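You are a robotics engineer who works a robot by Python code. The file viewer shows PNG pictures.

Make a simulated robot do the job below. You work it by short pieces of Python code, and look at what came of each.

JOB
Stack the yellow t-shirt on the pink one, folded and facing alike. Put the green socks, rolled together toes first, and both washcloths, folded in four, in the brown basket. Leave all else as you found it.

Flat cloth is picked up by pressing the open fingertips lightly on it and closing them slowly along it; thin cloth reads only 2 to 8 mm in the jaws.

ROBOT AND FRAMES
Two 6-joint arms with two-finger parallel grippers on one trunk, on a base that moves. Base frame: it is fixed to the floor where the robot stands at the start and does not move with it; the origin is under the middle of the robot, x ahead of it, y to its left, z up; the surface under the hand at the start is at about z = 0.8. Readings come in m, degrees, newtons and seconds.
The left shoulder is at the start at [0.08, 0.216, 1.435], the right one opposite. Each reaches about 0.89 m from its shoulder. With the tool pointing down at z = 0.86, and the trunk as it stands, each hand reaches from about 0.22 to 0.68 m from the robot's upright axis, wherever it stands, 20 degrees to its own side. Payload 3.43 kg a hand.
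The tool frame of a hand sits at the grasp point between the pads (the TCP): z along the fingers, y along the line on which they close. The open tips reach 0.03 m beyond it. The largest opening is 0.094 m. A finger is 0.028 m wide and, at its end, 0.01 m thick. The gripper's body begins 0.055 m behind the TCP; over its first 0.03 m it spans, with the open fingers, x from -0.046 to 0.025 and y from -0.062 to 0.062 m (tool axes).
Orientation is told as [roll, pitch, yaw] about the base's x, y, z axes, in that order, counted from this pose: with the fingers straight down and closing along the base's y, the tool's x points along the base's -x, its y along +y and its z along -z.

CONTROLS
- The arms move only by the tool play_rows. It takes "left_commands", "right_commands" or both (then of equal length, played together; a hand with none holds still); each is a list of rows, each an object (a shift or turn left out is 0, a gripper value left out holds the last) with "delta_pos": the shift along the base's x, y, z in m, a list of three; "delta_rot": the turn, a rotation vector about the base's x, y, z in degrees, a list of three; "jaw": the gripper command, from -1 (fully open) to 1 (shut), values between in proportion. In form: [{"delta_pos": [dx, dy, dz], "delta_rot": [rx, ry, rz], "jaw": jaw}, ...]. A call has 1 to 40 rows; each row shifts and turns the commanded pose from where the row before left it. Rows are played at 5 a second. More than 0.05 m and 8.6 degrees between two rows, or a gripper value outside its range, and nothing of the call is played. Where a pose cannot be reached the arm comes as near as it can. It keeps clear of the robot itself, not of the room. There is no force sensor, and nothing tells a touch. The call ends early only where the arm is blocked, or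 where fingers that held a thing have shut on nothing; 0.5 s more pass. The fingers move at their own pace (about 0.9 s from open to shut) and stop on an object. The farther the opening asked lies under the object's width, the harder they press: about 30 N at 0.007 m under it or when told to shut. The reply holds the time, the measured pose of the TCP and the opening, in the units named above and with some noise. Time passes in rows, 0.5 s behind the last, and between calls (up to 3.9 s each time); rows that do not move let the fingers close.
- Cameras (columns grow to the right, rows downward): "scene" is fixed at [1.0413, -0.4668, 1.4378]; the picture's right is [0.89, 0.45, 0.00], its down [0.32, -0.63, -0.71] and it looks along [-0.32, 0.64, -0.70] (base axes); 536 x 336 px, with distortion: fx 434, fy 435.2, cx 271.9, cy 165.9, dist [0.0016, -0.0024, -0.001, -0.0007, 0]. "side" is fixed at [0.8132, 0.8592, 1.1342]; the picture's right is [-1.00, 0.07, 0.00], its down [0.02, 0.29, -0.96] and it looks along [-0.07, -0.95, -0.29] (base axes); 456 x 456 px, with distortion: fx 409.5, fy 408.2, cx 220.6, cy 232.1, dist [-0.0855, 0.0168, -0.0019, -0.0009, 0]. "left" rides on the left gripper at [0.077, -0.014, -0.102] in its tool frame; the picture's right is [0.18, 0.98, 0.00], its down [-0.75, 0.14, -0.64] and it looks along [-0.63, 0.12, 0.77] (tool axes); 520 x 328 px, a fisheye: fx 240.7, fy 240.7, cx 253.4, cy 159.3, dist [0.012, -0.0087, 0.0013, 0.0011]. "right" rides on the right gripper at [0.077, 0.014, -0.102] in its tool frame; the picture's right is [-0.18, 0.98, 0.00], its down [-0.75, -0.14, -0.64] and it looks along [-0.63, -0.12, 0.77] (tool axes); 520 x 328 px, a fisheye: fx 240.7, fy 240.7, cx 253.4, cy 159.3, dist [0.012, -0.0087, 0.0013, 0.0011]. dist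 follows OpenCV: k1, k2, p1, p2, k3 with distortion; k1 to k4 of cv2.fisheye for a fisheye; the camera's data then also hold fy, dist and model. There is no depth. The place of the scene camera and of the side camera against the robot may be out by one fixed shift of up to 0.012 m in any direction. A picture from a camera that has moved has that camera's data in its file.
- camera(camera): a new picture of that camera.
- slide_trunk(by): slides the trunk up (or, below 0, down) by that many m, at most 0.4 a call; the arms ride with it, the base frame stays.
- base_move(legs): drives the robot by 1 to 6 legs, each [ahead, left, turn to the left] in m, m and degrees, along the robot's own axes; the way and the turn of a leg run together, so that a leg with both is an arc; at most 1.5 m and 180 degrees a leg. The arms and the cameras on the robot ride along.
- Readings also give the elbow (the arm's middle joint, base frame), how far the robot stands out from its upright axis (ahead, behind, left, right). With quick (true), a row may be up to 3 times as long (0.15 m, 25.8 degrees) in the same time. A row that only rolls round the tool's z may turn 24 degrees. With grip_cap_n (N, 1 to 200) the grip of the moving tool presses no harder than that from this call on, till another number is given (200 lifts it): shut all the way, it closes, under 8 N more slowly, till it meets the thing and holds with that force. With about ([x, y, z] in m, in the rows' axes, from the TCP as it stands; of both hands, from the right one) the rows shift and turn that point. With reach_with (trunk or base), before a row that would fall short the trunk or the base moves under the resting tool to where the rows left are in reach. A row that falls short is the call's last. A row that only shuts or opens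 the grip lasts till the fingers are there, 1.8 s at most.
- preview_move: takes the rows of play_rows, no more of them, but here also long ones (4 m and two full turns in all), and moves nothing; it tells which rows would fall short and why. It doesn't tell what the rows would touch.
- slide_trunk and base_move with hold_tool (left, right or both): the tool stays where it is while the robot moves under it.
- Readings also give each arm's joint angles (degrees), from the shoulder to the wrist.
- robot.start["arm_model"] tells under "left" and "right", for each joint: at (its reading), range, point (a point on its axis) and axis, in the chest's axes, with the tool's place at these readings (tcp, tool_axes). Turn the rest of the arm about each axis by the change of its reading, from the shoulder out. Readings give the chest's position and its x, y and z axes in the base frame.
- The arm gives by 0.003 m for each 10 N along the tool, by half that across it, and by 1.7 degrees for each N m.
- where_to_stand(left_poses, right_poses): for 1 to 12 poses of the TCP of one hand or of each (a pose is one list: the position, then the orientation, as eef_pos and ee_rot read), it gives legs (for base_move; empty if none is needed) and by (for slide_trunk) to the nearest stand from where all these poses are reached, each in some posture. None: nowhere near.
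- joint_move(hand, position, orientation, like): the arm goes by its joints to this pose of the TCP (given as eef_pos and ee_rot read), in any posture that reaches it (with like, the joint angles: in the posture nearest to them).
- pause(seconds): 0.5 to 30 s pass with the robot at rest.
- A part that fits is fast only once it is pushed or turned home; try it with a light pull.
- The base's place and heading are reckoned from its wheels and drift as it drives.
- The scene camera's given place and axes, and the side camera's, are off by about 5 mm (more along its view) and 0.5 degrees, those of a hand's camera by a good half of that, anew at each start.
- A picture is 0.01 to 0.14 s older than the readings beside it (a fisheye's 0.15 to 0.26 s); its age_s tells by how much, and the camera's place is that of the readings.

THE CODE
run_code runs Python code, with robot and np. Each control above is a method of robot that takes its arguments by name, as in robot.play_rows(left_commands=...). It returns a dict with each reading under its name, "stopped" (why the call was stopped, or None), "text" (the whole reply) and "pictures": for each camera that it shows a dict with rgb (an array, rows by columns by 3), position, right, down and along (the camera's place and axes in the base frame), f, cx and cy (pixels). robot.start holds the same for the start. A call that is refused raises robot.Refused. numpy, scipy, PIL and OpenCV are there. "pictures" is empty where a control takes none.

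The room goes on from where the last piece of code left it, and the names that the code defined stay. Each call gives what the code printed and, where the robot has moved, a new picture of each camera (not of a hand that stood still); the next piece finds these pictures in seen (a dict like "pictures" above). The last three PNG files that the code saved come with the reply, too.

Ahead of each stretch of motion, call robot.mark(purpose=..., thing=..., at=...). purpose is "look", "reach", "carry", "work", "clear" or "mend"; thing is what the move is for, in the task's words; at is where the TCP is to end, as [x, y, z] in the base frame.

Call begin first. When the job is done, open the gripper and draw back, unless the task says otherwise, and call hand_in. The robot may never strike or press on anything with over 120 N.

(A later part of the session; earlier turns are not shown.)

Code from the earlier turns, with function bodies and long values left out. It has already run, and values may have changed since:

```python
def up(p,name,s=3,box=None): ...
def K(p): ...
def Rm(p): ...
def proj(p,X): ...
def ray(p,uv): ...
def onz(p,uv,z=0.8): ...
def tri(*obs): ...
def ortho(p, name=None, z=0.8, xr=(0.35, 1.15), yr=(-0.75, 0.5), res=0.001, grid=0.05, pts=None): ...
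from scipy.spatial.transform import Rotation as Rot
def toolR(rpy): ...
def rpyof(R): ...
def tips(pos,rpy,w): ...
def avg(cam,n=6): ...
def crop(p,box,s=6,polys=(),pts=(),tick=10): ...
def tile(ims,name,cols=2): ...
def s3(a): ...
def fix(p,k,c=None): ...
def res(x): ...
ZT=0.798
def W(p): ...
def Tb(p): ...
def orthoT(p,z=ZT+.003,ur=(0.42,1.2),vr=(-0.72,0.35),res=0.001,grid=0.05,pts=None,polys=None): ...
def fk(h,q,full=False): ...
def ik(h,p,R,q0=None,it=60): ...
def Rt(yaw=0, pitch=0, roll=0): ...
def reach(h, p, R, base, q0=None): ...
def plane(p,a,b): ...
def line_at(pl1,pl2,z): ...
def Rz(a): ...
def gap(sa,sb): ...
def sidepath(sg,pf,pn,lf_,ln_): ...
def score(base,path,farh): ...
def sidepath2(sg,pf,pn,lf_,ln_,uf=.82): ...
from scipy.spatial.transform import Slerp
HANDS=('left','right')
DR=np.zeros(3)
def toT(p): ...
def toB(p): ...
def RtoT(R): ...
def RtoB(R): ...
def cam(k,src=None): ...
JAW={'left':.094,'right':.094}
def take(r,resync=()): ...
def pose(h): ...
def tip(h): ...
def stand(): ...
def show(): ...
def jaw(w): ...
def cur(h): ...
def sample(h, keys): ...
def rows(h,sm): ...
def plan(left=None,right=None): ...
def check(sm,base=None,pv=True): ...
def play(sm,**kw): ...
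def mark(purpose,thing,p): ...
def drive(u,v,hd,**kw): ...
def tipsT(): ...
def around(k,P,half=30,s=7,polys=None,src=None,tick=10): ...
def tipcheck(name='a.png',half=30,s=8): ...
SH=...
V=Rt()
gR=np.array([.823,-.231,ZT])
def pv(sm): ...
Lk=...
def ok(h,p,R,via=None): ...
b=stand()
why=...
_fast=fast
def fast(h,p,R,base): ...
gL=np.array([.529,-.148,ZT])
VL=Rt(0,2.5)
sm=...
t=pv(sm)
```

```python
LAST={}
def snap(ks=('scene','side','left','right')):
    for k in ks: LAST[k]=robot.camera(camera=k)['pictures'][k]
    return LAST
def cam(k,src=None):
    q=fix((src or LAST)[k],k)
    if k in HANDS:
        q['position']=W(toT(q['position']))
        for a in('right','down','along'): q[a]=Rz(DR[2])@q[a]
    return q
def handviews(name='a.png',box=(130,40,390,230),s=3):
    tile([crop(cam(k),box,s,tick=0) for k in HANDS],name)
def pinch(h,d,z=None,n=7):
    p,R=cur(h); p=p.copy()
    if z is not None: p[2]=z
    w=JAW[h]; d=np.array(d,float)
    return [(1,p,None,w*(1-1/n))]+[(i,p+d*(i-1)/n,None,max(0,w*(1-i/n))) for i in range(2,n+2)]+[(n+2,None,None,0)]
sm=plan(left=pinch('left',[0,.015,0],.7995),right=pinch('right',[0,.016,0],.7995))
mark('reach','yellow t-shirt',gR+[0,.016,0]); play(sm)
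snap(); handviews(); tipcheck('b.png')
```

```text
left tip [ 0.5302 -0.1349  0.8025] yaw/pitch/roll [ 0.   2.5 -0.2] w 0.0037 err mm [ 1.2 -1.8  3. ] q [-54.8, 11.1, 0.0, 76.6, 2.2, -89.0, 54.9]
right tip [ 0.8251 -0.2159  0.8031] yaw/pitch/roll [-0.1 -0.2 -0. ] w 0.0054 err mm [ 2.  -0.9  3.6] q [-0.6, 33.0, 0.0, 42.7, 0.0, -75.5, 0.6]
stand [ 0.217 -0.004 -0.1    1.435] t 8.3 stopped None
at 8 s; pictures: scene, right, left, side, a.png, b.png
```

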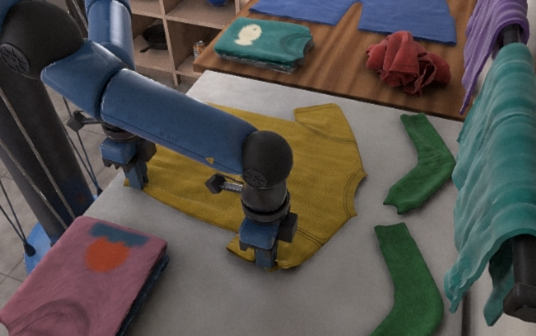

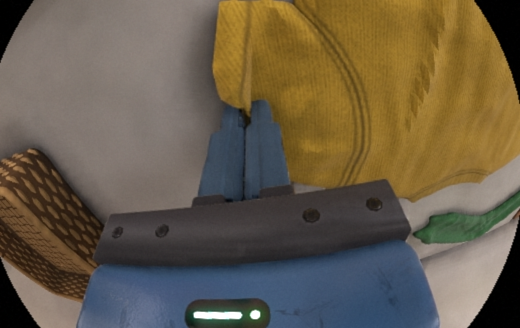

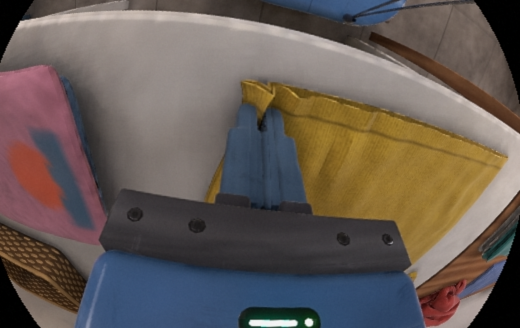

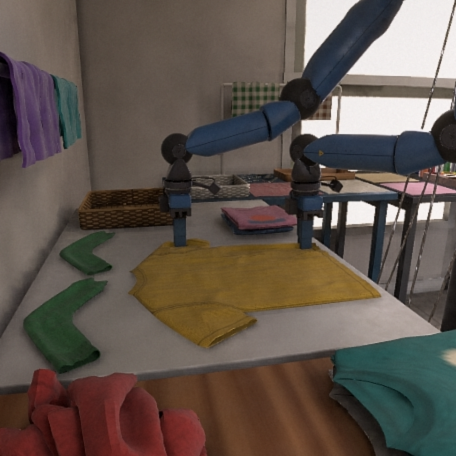

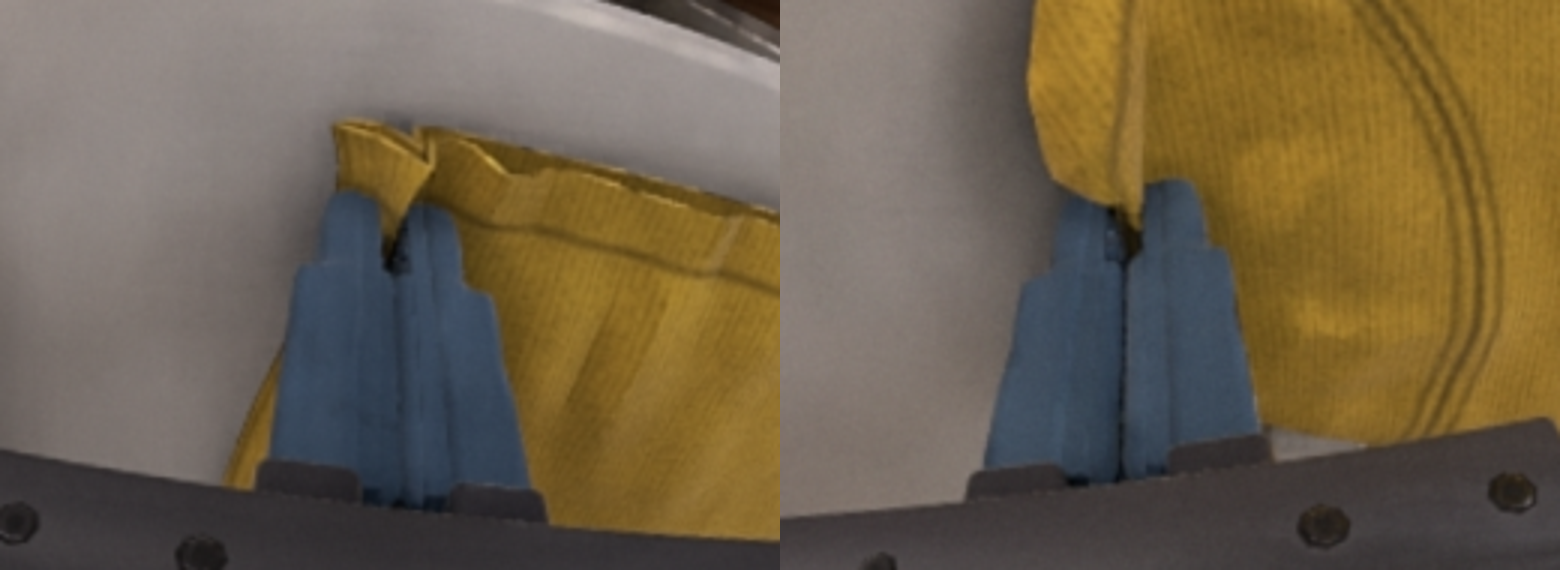

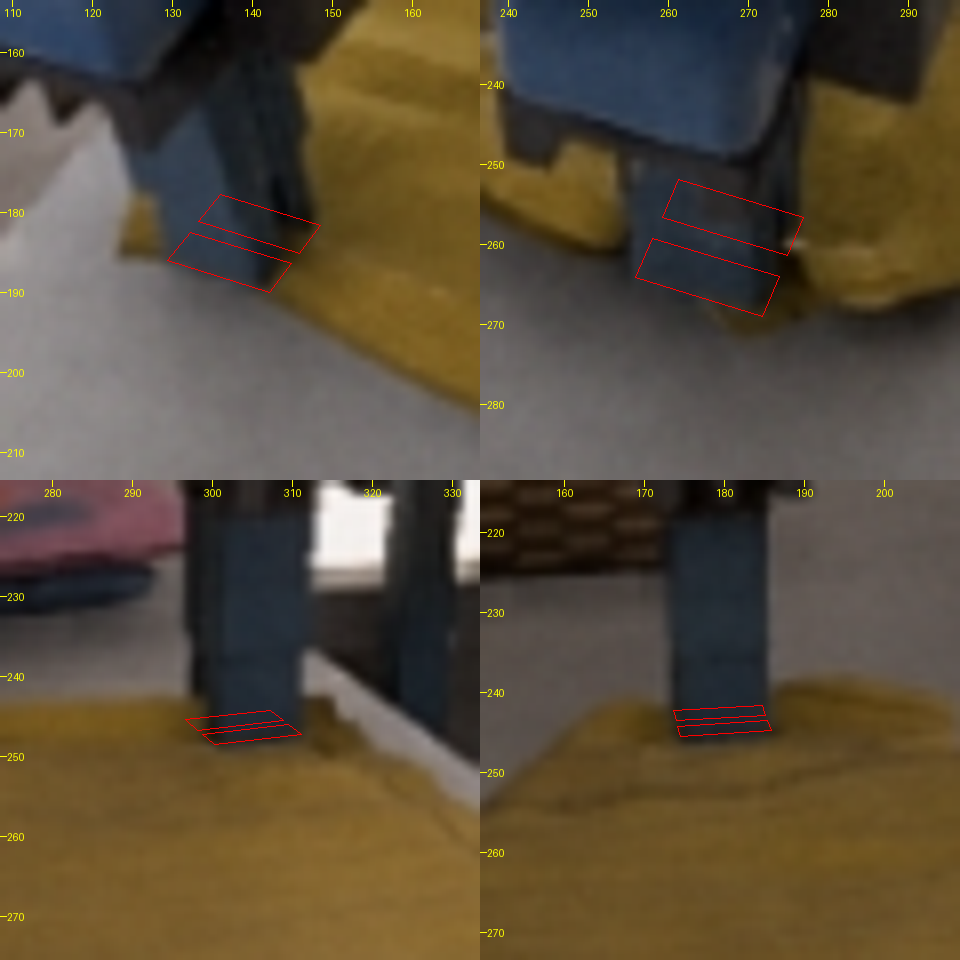

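```python
tile([orthoT(cam('scene'),z=.803,ur=(.45,1.0),vr=(-.32,.32),res=.0008,polys=[SH]),orthoT(cam('side'),z=.803,ur=(.45,1.0),vr=(-.32,.32),res=.0008,polys=[SH])],'a.png')
```

```text
at 8 s; pictures: a.png
```

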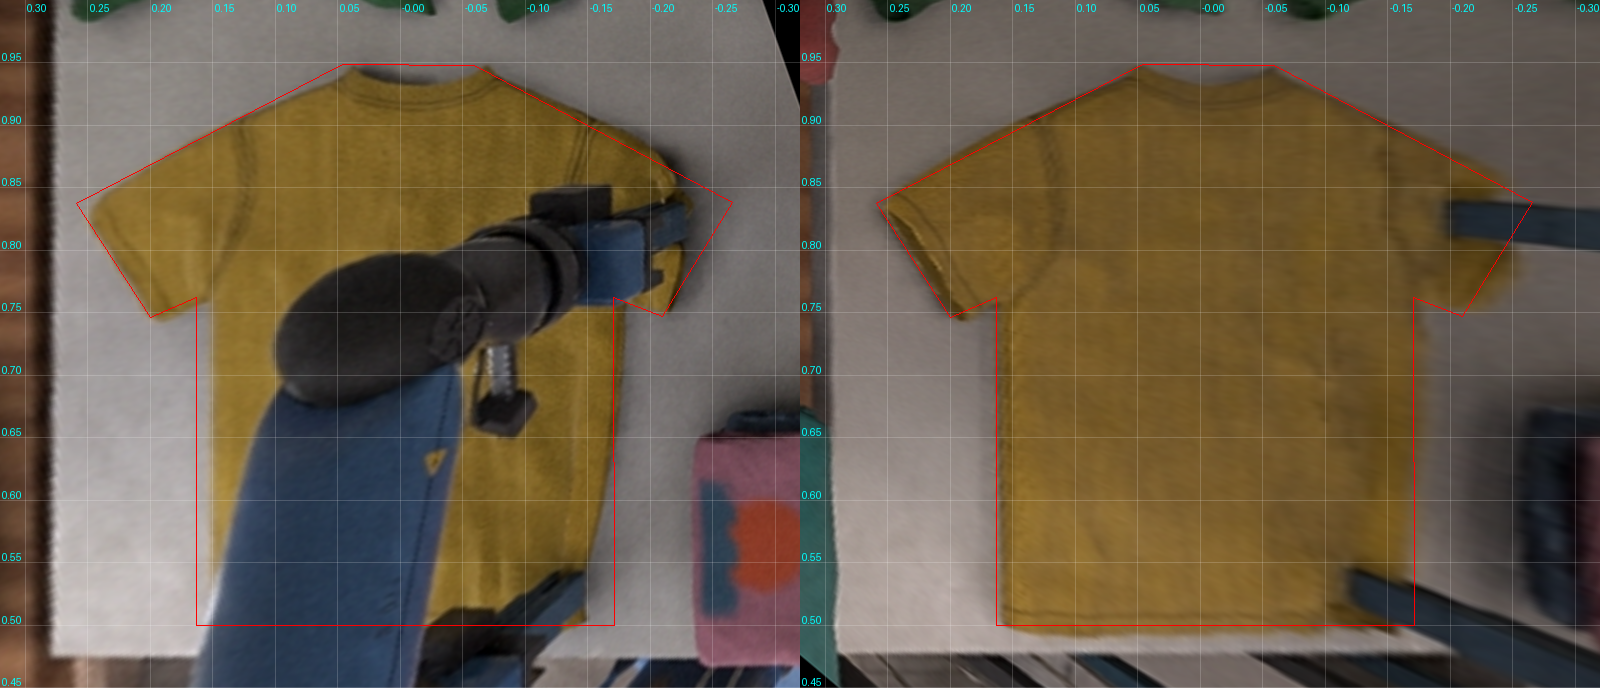

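```python
def arc(h,vf,p1,hgt,R1,n=14,Rm_=None,nk=7):
    p0,Ra=cur(h); p1=np.array(p1,float); keys=[]
    sl=Slerp([0,.5,1],Rot.from_matrix([Ra,Rm_ if Rm_ is not None else Slerp([0,1],Rot.from_matrix([Ra,R1]))(.5).as_matrix(),R1]))
    for i in range(1,n+1):
        s=i/n; t=s*s*(3-2*s)*.5+s*.5; a=np.pi*t; k=(1-np.cos(a))/2
        p=p0+(p1-p0)*k; p[2]=p0[2]+(p1[2]-p0[2])*k+hgt*np.sin(a)
        keys.append((i,p,sl(t).as_matrix(),None))
    return keys
for pf,rf in((-10,0),(-15,-10),(-20,-15),(-25,-15)):
    sm=plan(left=arc('left',0,[.527,-.069,.815],.028,Rt(0,0,-28),Rm_=Rt(0,0,-20)),right=arc('right',0,[.823,.014,.817],.098,Rt(0,pf,rf)))
    check(sm)
```

```text
rows 14 | margins {'left': (np.float64(2.7), 1), 'right': (np.float64(10.1), 14)} | gap 0.027 at 2
  left max step 0.011 m 3.6 deg
  right max step 0.032 m 0.9 deg
  every row is in reach
rows 14 | margins {'left': (np.float64(2.7), 1), 'right': (np.float64(7.5), 14)} | gap 0.024 at 2
  left max step 0.011 m 3.6 deg
  right max step 0.033 m 1.6 deg
  every row is in reach
rows 14 | margins {'left': (np.float64(2.7), 1), 'right': (np.float64(7.3), 14)} | gap 0.022 at 2
  left max step 0.011 m 3.6 deg
  right max step 0.033 m 2.2 deg
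  every row is in reach
rows 14 | margins {'left': (np.float64(2.7), 1), 'right': (np.float64(11.7), 14)} | gap 0.006 at 14
  left max step 0.011 m 3.6 deg
  right max step 0.033 m 2.6 deg
  every row is in reach
at 8 s; pictures: scene, side
```

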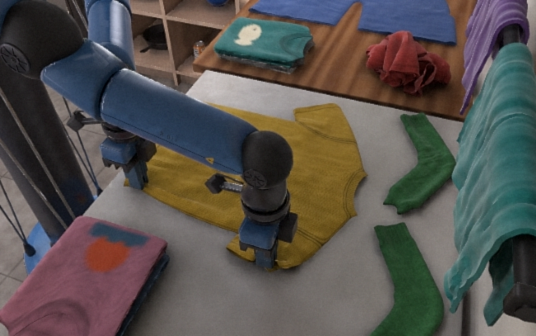

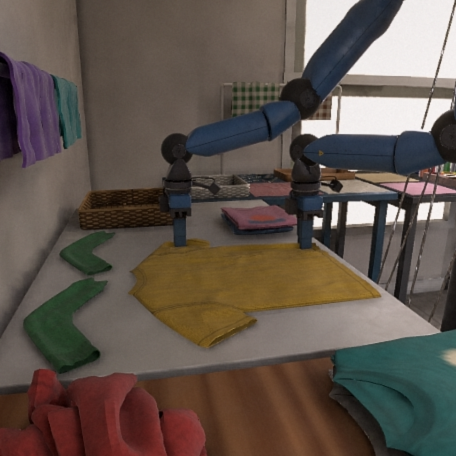

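```python
sm=plan(left=arc('left',0,[.527,-.069,.815],.028,Rt(0,0,-28),Rm_=Rt(0,0,-20)),right=arc('right',0,[.823,.014,.817],.098,Rt(0,-16,-10)))
mark('work','yellow t-shirt',[.823,.014,.817]); play(sm)
snap(); handviews(box=(80,0,440,230),s=2)
def both(name='b.png',z=.805,ur=(.45,1.0),vr=(-.32,.32),res=.0008,ks=('scene','side'),**kw): tile([orthoT(cam(k),z=z,ur=ur,vr=vr,res=res,**kw) for k in ks],name)
both(); crop(cam('side'),(110,170,400,360),5,tick=0).save('c.png')
```

```text
left tip [ 0.5285 -0.0692  0.8147] yaw/pitch/roll [  0.   0. -28.] w 0.0037 err mm [ 1.5 -0.2 -0.3] q [-36.4, -10.6, 0.0, 98.3, 23.4, -71.6, 32.2]
right tip [0.8242 0.015  0.8169] yaw/pitch/roll [  0.2 -15.8  -9.8] w 0.0037 err mm [1.3 0.9 0. ] q [-30.8, 35.7, 0.0, 38.3, -17.8, -66.1, 35.3]
stand [ 0.219 -0.004 -0.1    1.435] t 11.6 stopped None
at 12 s; pictures: scene, right, left, side, a.png, b.png, c.png
```

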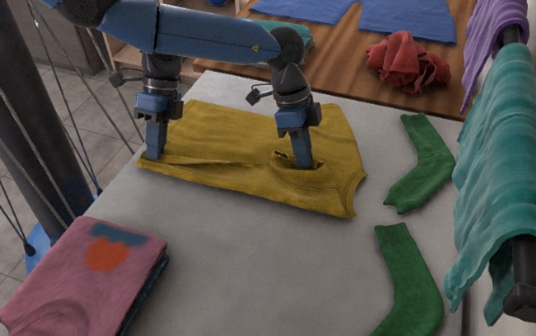

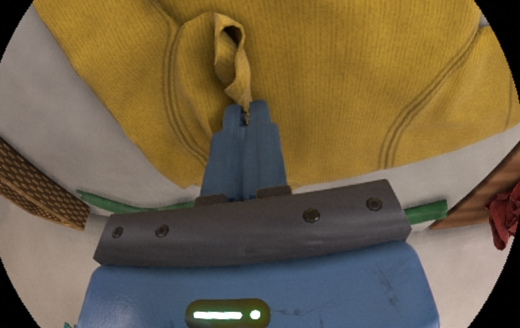

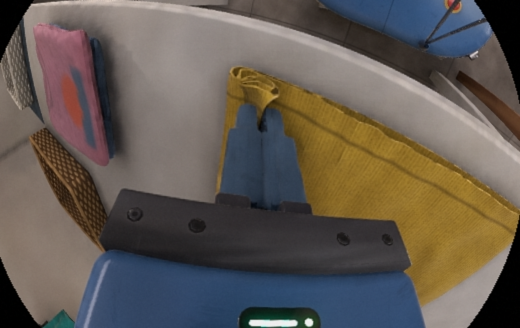

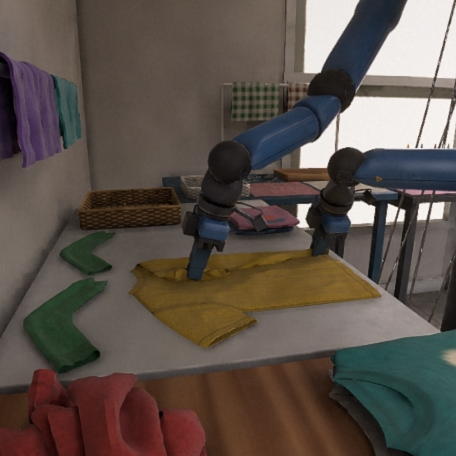

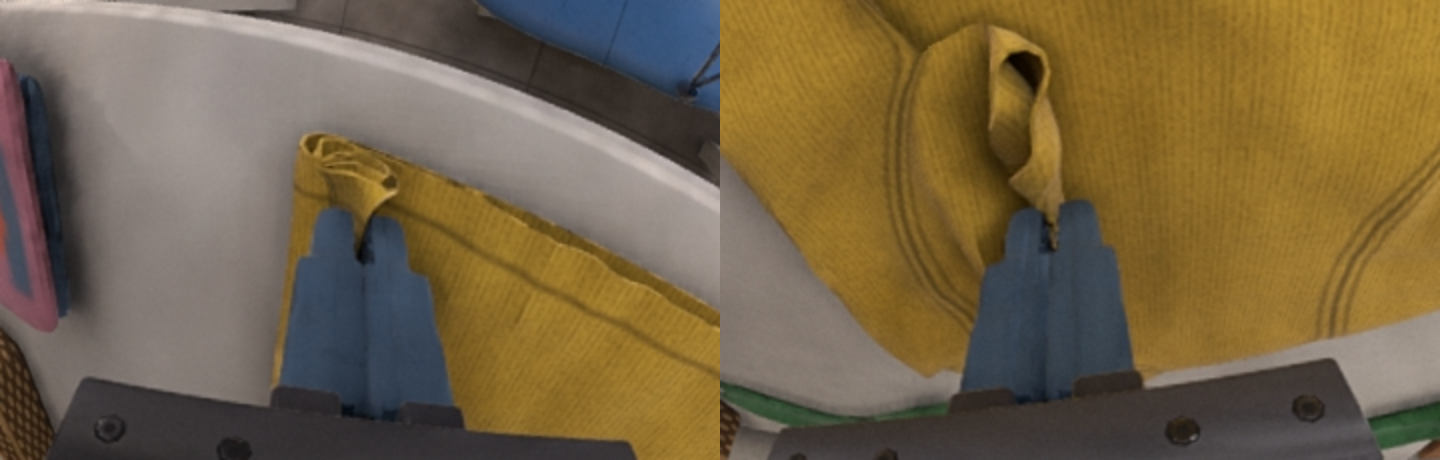

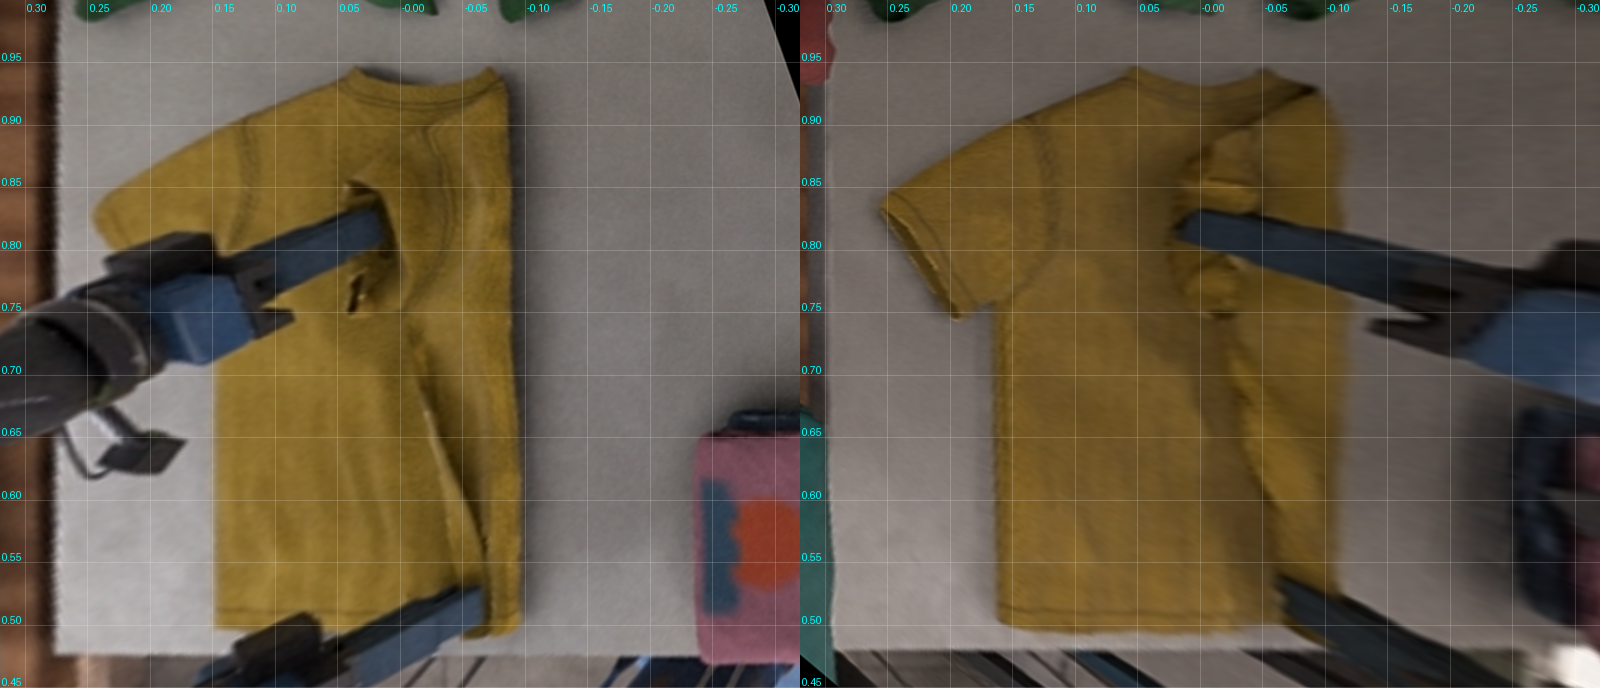

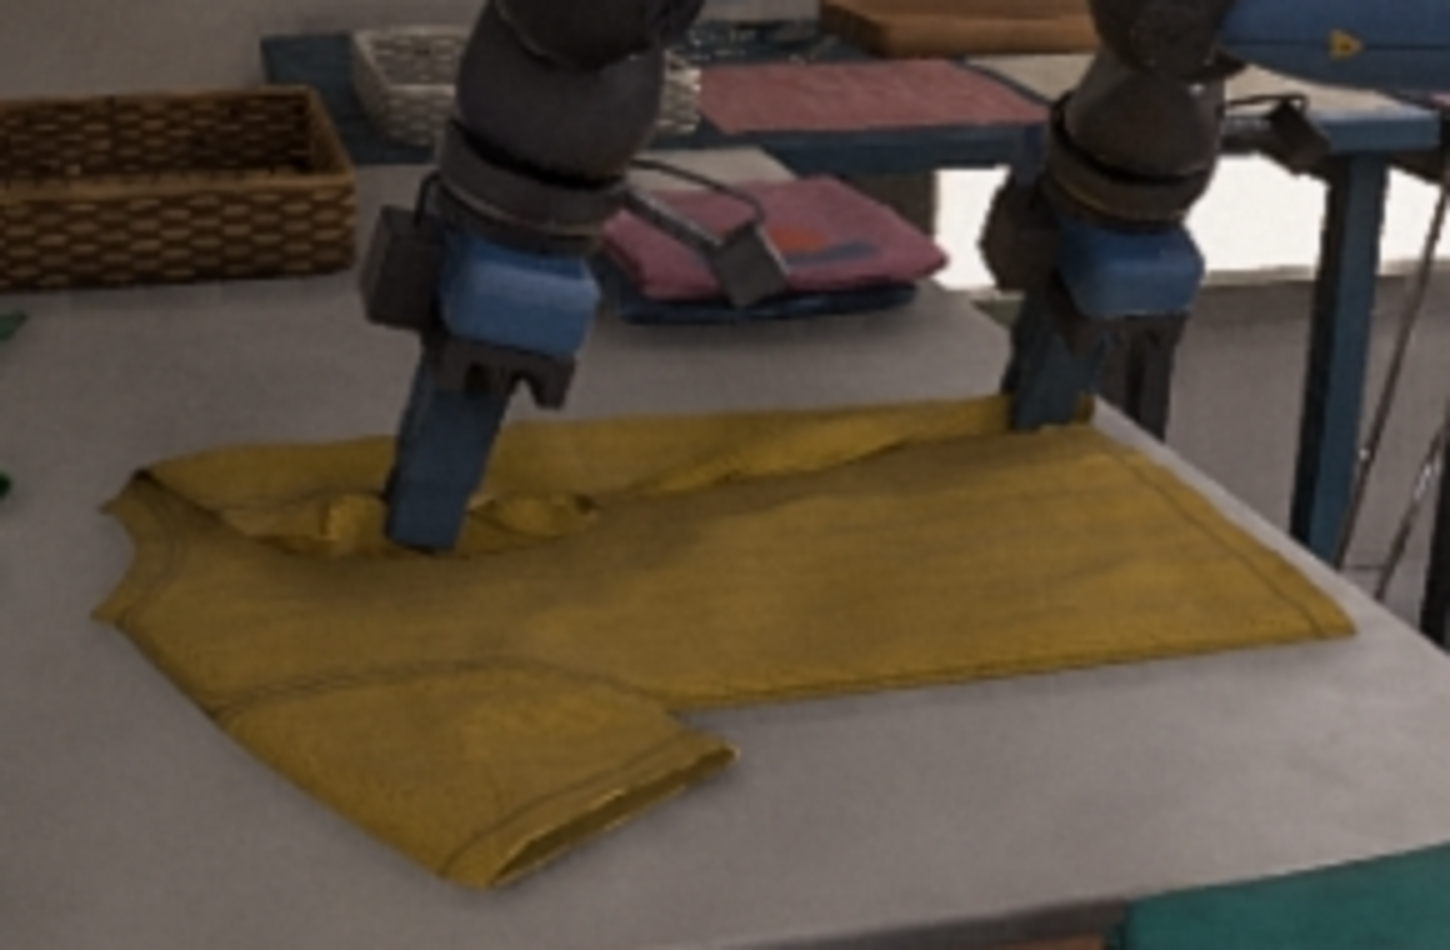

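```python
sm=plan(left=[(2,[.527,-.063,.819],None,.02),(4,[.527,-.045,.826],None,.026),(6,[.529,-.012,.838],None,.03),(9,[.55,.07,.875],Rt(0,0,-12),.038)],
        right=[(2,[.823,.018,.821],None,.022),(4,[.822,.032,.83],Rt(0,-17,-5),.03),(6,[.818,.052,.845],Rt(0,-17,0),.034),(9,[.785,.02,.895],Rt(0,-12,5),.036)])
check(sm)
if 'short' not in pv(sm):
    mark('clear','yellow t-shirt',[.785,.02,.895]); play(sm)
    snap(); handviews(box=(80,0,440,230),s=2); both(); crop(cam('side'),(110,170,400,360),5,tick=0).save('c.png')
```

```text
rows 9 | margins {'left': (np.float64(17.3), 9), 'right': (np.float64(9.3), 1)} | gap 0.039 at 1
  left max step 0.034 m 5.3 deg
  right max step 0.032 m 2.5 deg
  every row is in reach
left tip [0.5509 0.0706 0.8745] yaw/pitch/roll [  0.1   0.1 -12.2] w 0.0377 err mm [ 1.   0.7 -0.5] q [-19.7, -13.8, 0.0, 115.8, 11.6, -97.7, 22.0]
right tip [0.7863 0.0204 0.8946] yaw/pitch/roll [  0.2 -12.1   5.1] w 0.0367 err mm [ 1.2  0.3 -0.4] q [-26.8, 22.1, 0.0, 76.3, -0.9, -85.3, 27.0]
stand [ 0.219 -0.004 -0.1    1.435] t 14.1 stopped None
at 14 s; pictures: scene, right, left, side, a.png, b.png, c.png
```

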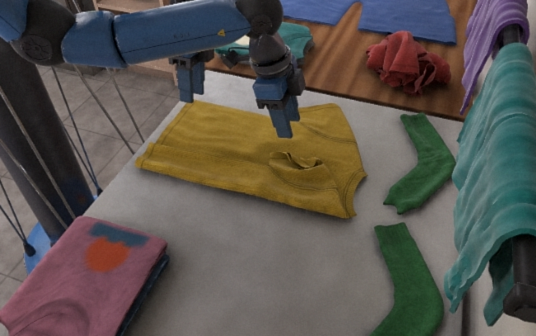

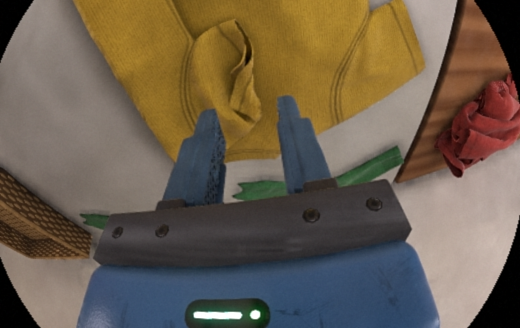

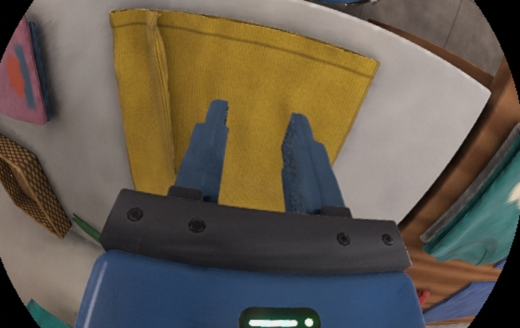

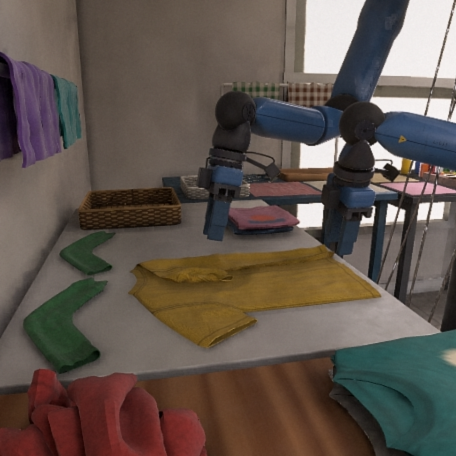

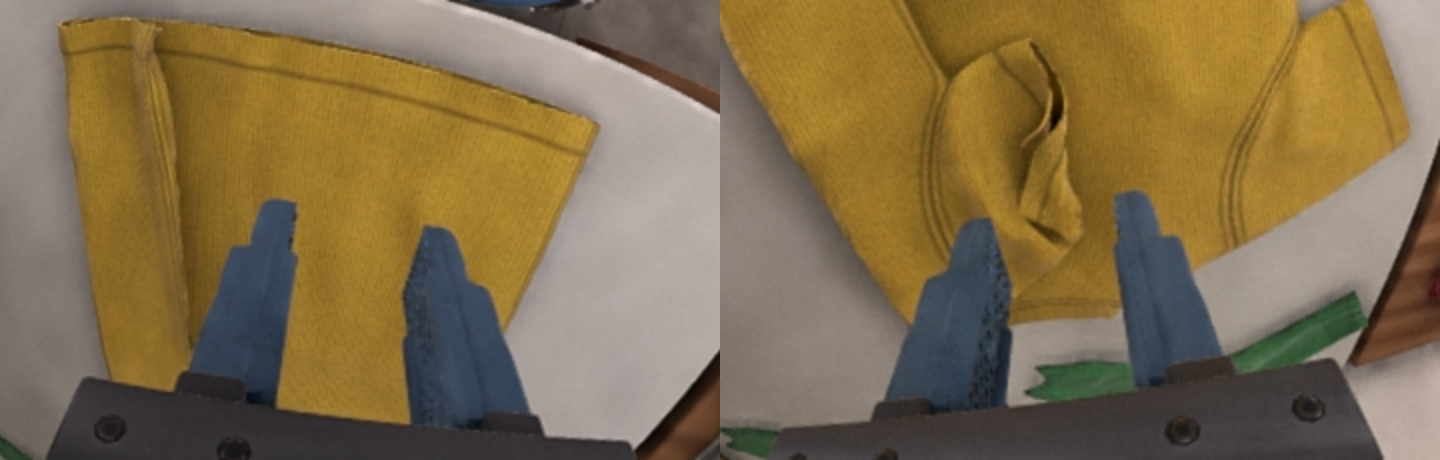

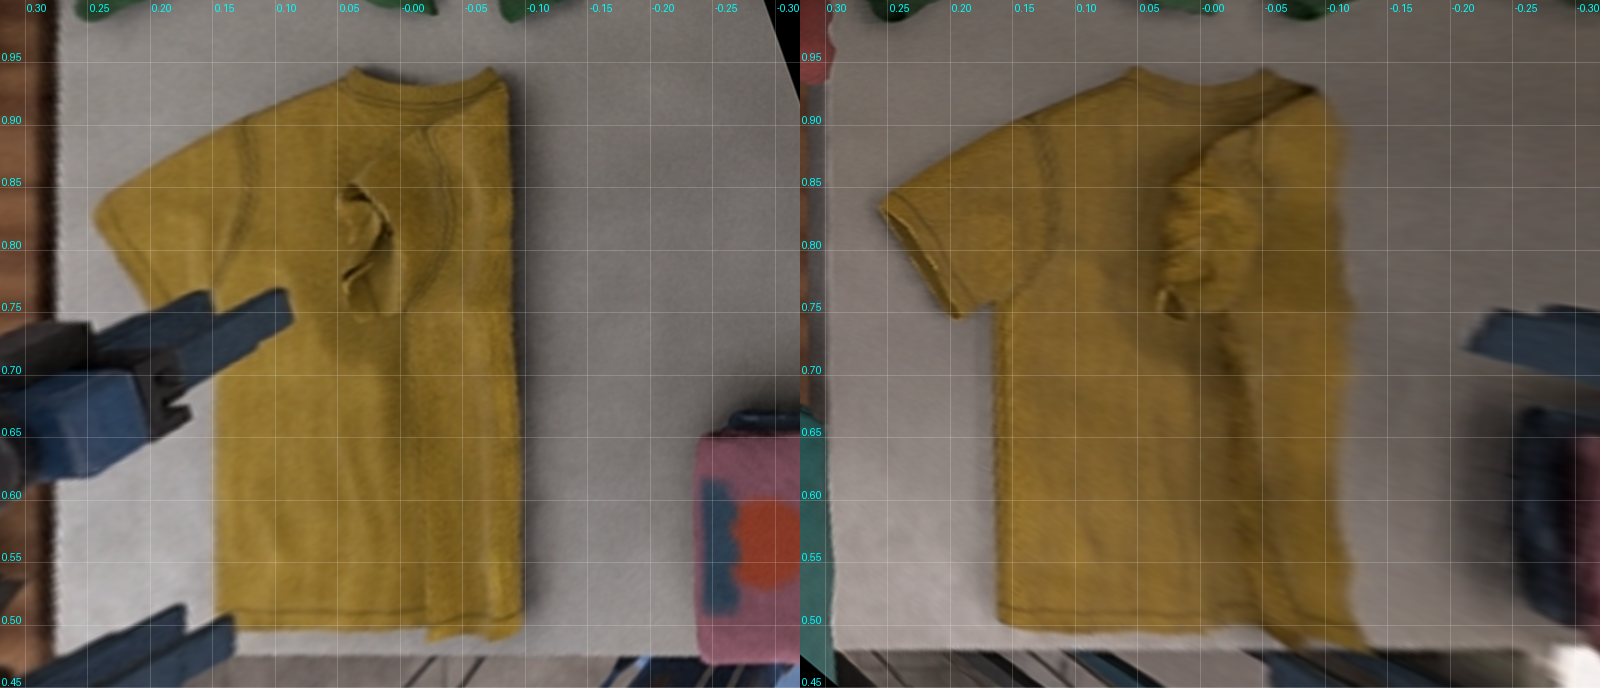

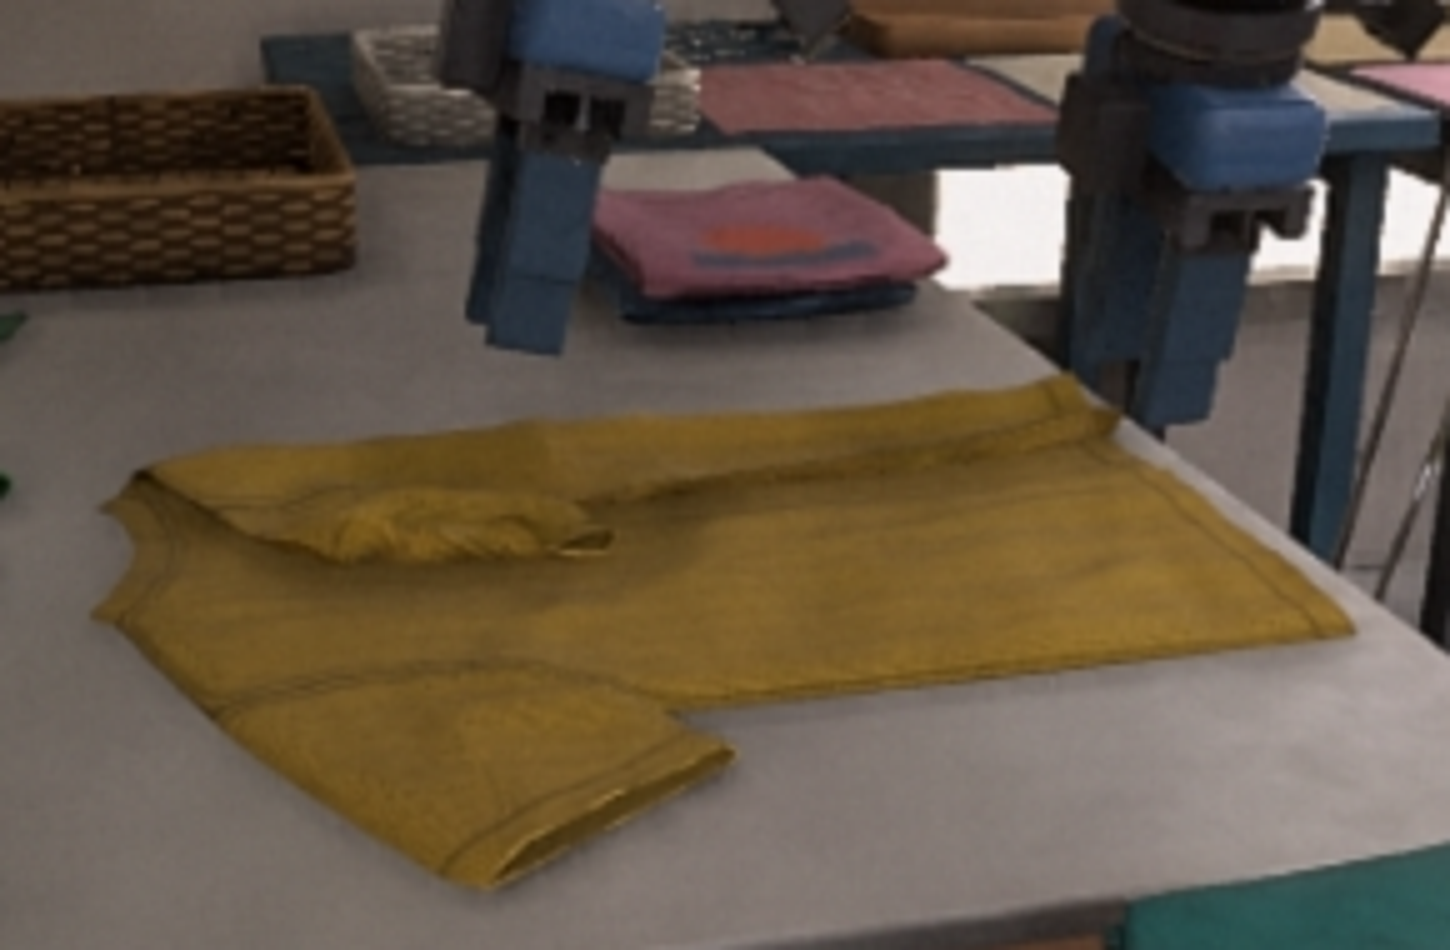

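```python
print(tri((cam('scene'),proj(cam('scene'),W([.817,.008,.805]))),(cam('right'),((1020-720)/2+80,215/2))), )
gL=np.array([.821,.214,.7995]); gR=np.array([.526,.128,.7995]); VR=Rt(0,2.5)
smA=plan(right=[(3,[.808,-.035,.845],Rt(0,-10,0),.03),(5,[.812,-.03,.815],Rt(0,-9,0),None),(10,[.812,.042,.812],Rt(0,-9,3),None),(13,[.77,.055,.87],Rt(0,-8,3),.034)],
         left=[(6,[.66,.21,.89],V,.034),(13,gL+[-.02,0,.06],V,.032)])
check(smA)
```

```text
(array([0.8177, 0.1015, 0.8209]), [0.0055, 0.0055])
rows 13 | margins {'left': (np.float64(8.9), 5), 'right': (np.float64(9.2), 10)} | gap 0.020 at 12
  left max step 0.038 m 2.0 deg
  right max step 0.034 m 1.8 deg
  every row is in reach
at 14 s; pictures: scene, side
```

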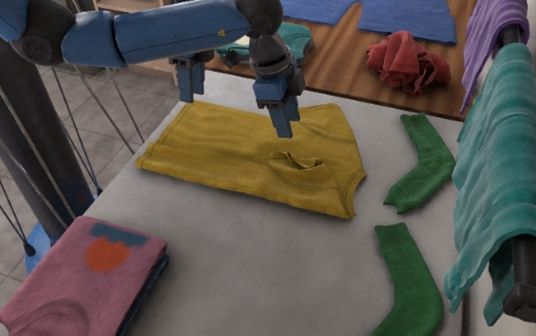

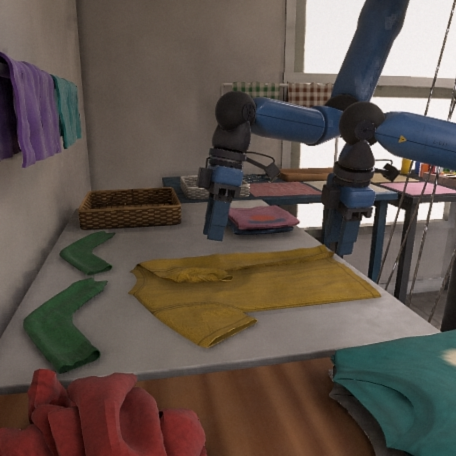

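```python
show()
mark('work','yellow t-shirt',[.77,.055,.87]); play(smA)
snap(); handviews(box=(80,0,440,230),s=2); both(ks=('scene','left')); crop(cam('side'),(110,170,400,360),5,tick=0).save('c.png')
```

```text
left tip [0.5509 0.0706 0.8745] yaw/pitch/roll [  0.1   0.1 -12.2] w 0.0377 err mm [ 1.   0.7 -0.5] q [-19.7, -13.8, 0.0, 115.8, 11.6, -97.7, 22.0]
right tip [0.7863 0.0204 0.8946] yaw/pitch/roll [  0.2 -12.1   5.1] w 0.0367 err mm [ 1.2  0.3 -0.4] q [-26.8, 22.1, 0.0, 76.3, -0.9, -85.3, 27.0]
stand [ 0.219 -0.004 -0.1    1.435] t 14.1 stopped None
left tip [0.8018 0.2144 0.8586] yaw/pitch/roll [ 0.   0.1 -0. ] w 0.032 err mm [ 0.9  0.4 -0.9] q [0.5, 24.6, 0.0, 67.1, 0.0, -91.8, -0.4]
right tip [0.7714 0.056  0.87  ] yaw/pitch/roll [ 0.  -8.2  3.1] w 0.0326 err mm [ 1.3  0.9 -0.1] q [-31.1, 26.3, 0.0, 66.0, -1.7, -83.6, 31.3]
stand [ 0.219 -0.005 -0.1    1.435] t 17.2 stopped None
at 17 s; pictures: scene, right, left, side, a.png, b.png, c.png
```

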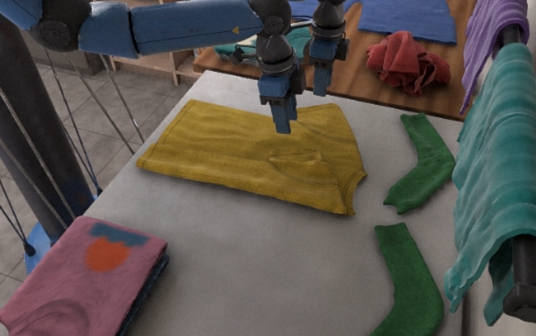

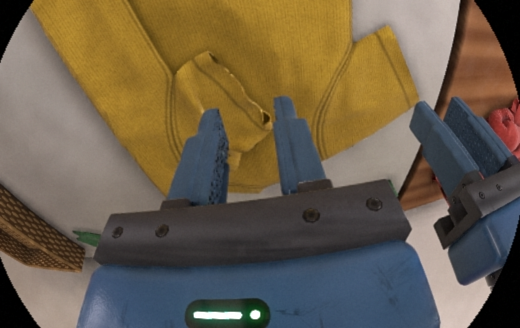

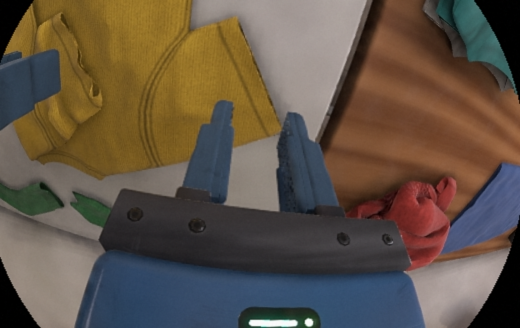

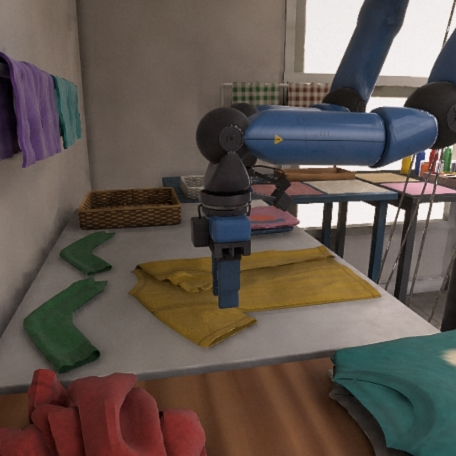

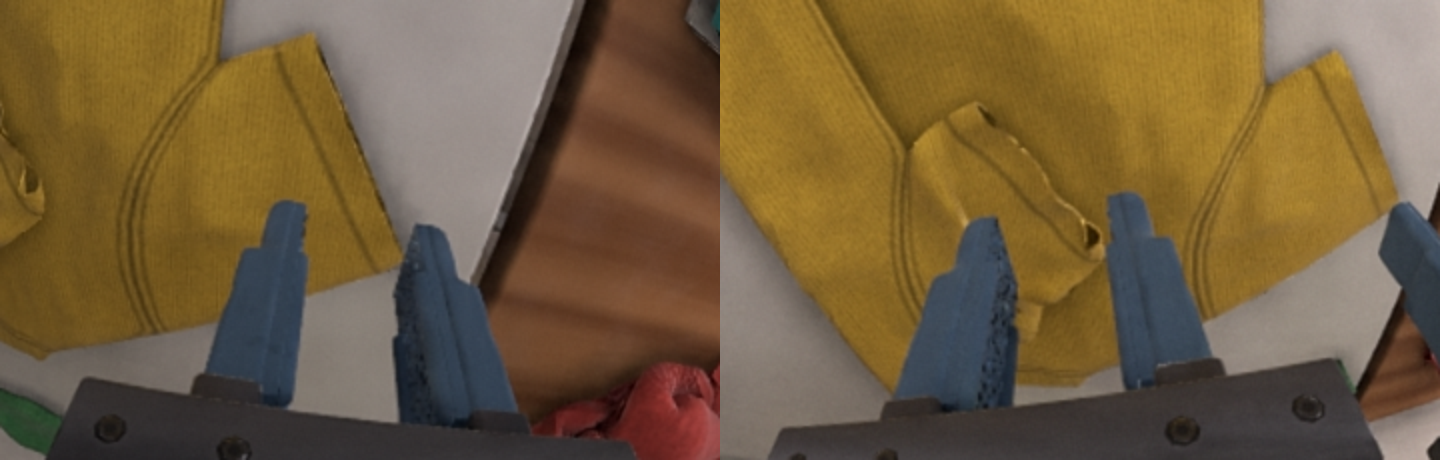

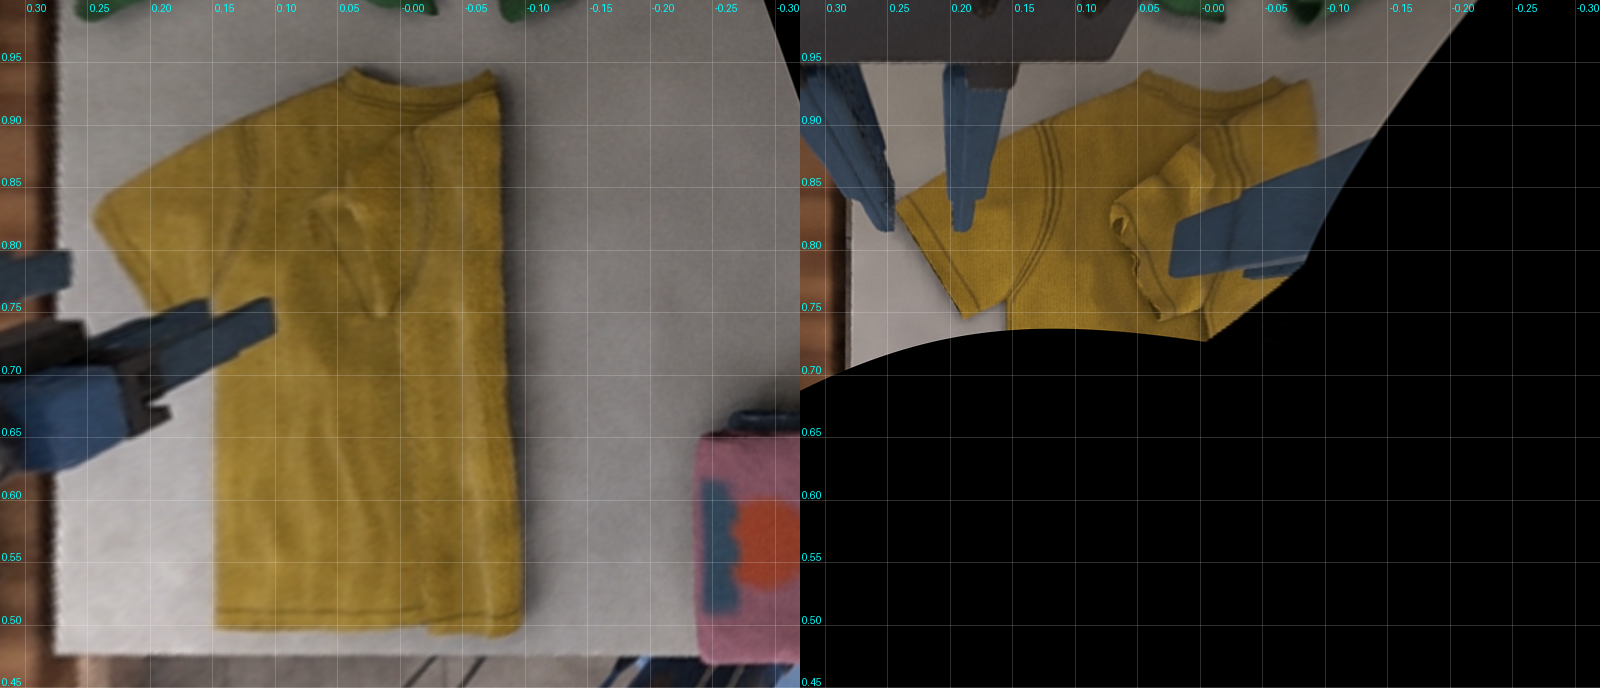

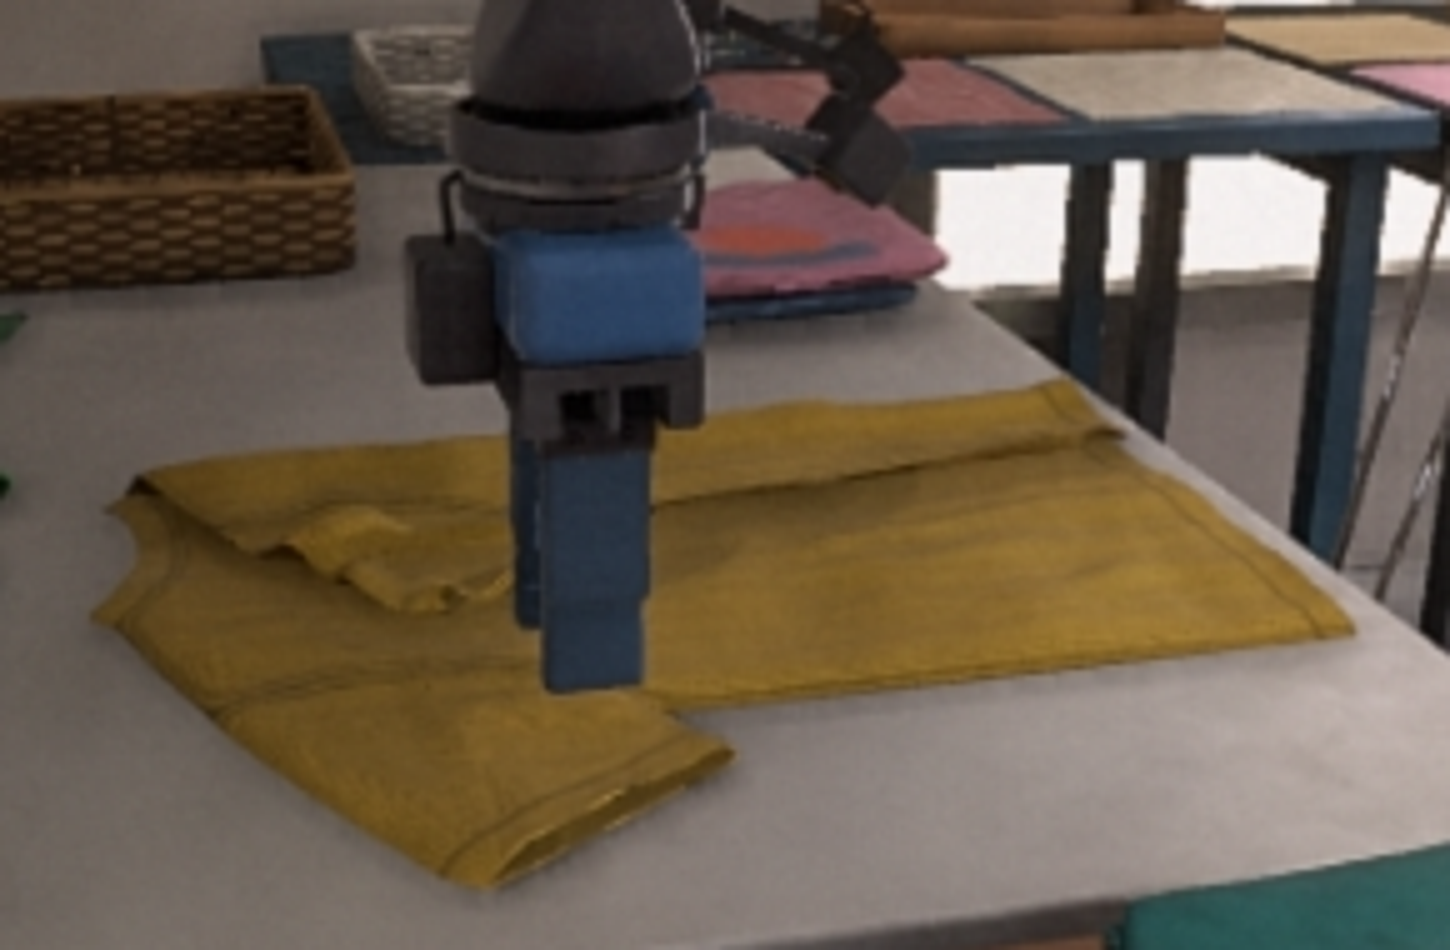

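```python
def pinch(h,d,z=None,n=6,p=None,w=None,t0=0):
    p=cur(h)[0].copy() if p is None else np.array(p,float)
    if z is not None: p[2]=z
    w=JAW[h] if w is None else w; d=np.array(d,float)
    return [(t0+i,p+d*min(1,(i+.5)/n),None,max(0,w*(1-i/n))) for i in range(1,n+1)]+[(t0+n+2,None,None,0)]
gL=np.array([.823,.214,.7998]); gR=np.array([.527,.130,.7998])
sm=plan(left=[(4,gL+[0,0,.025],V,.032),(9,gL+[0,0,.015],V,.032),(13,gL,V,.032)]+pinch('left',[0,-.015,0],p=gL,w=.032,t0=13),
        right=[(4,[.66,.03,.865],Rt(0,-2,1),.034),(8,gR+[.01,-.04,.035],VR,.034),(11,gR+[0,-.002,.012],VR,.034),(13,gR,VR,.034)]+pinch('right',[0,-.016,0],p=gR,w=.034,t0=13))
check(sm)
if 'short' not in pv(sm):
    mark('reach','yellow t-shirt',gL+[0,-.015,0]); play(sm)
    snap(); handviews(box=(80,0,440,230),s=2); both(ks=('scene','side'))
```

```text
rows 21 | margins {'left': (np.float64(12.2), 19), 'right': (np.float64(1.2), 13)} | gap 0.016 at 10
  left max step 0.014 m 0.0 deg
  right max step 0.042 m 1.6 deg
  every row is in reach
left tip [0.8247 0.1999 0.8025] yaw/pitch/roll [ 0.1 -0.3  0.3] w 0.0048 err mm [1.5 0.7 2.7] q [-1.2, 32.6, 0.0, 43.4, -0.3, -75.8, 1.5]
right tip [0.5289 0.1175 0.8029] yaw/pitch/roll [0.2 2.1 0.4] w 0.0051 err mm [1.7 3.3 3.1] q [-54.6, 9.6, 0.0, 78.7, 2.0, -89.2, 54.2]
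stand [ 0.217 -0.004 -0.1    1.435] t 21.5 stopped None
at 22 s; pictures: scene, right, left, side, a.png, b.png
```

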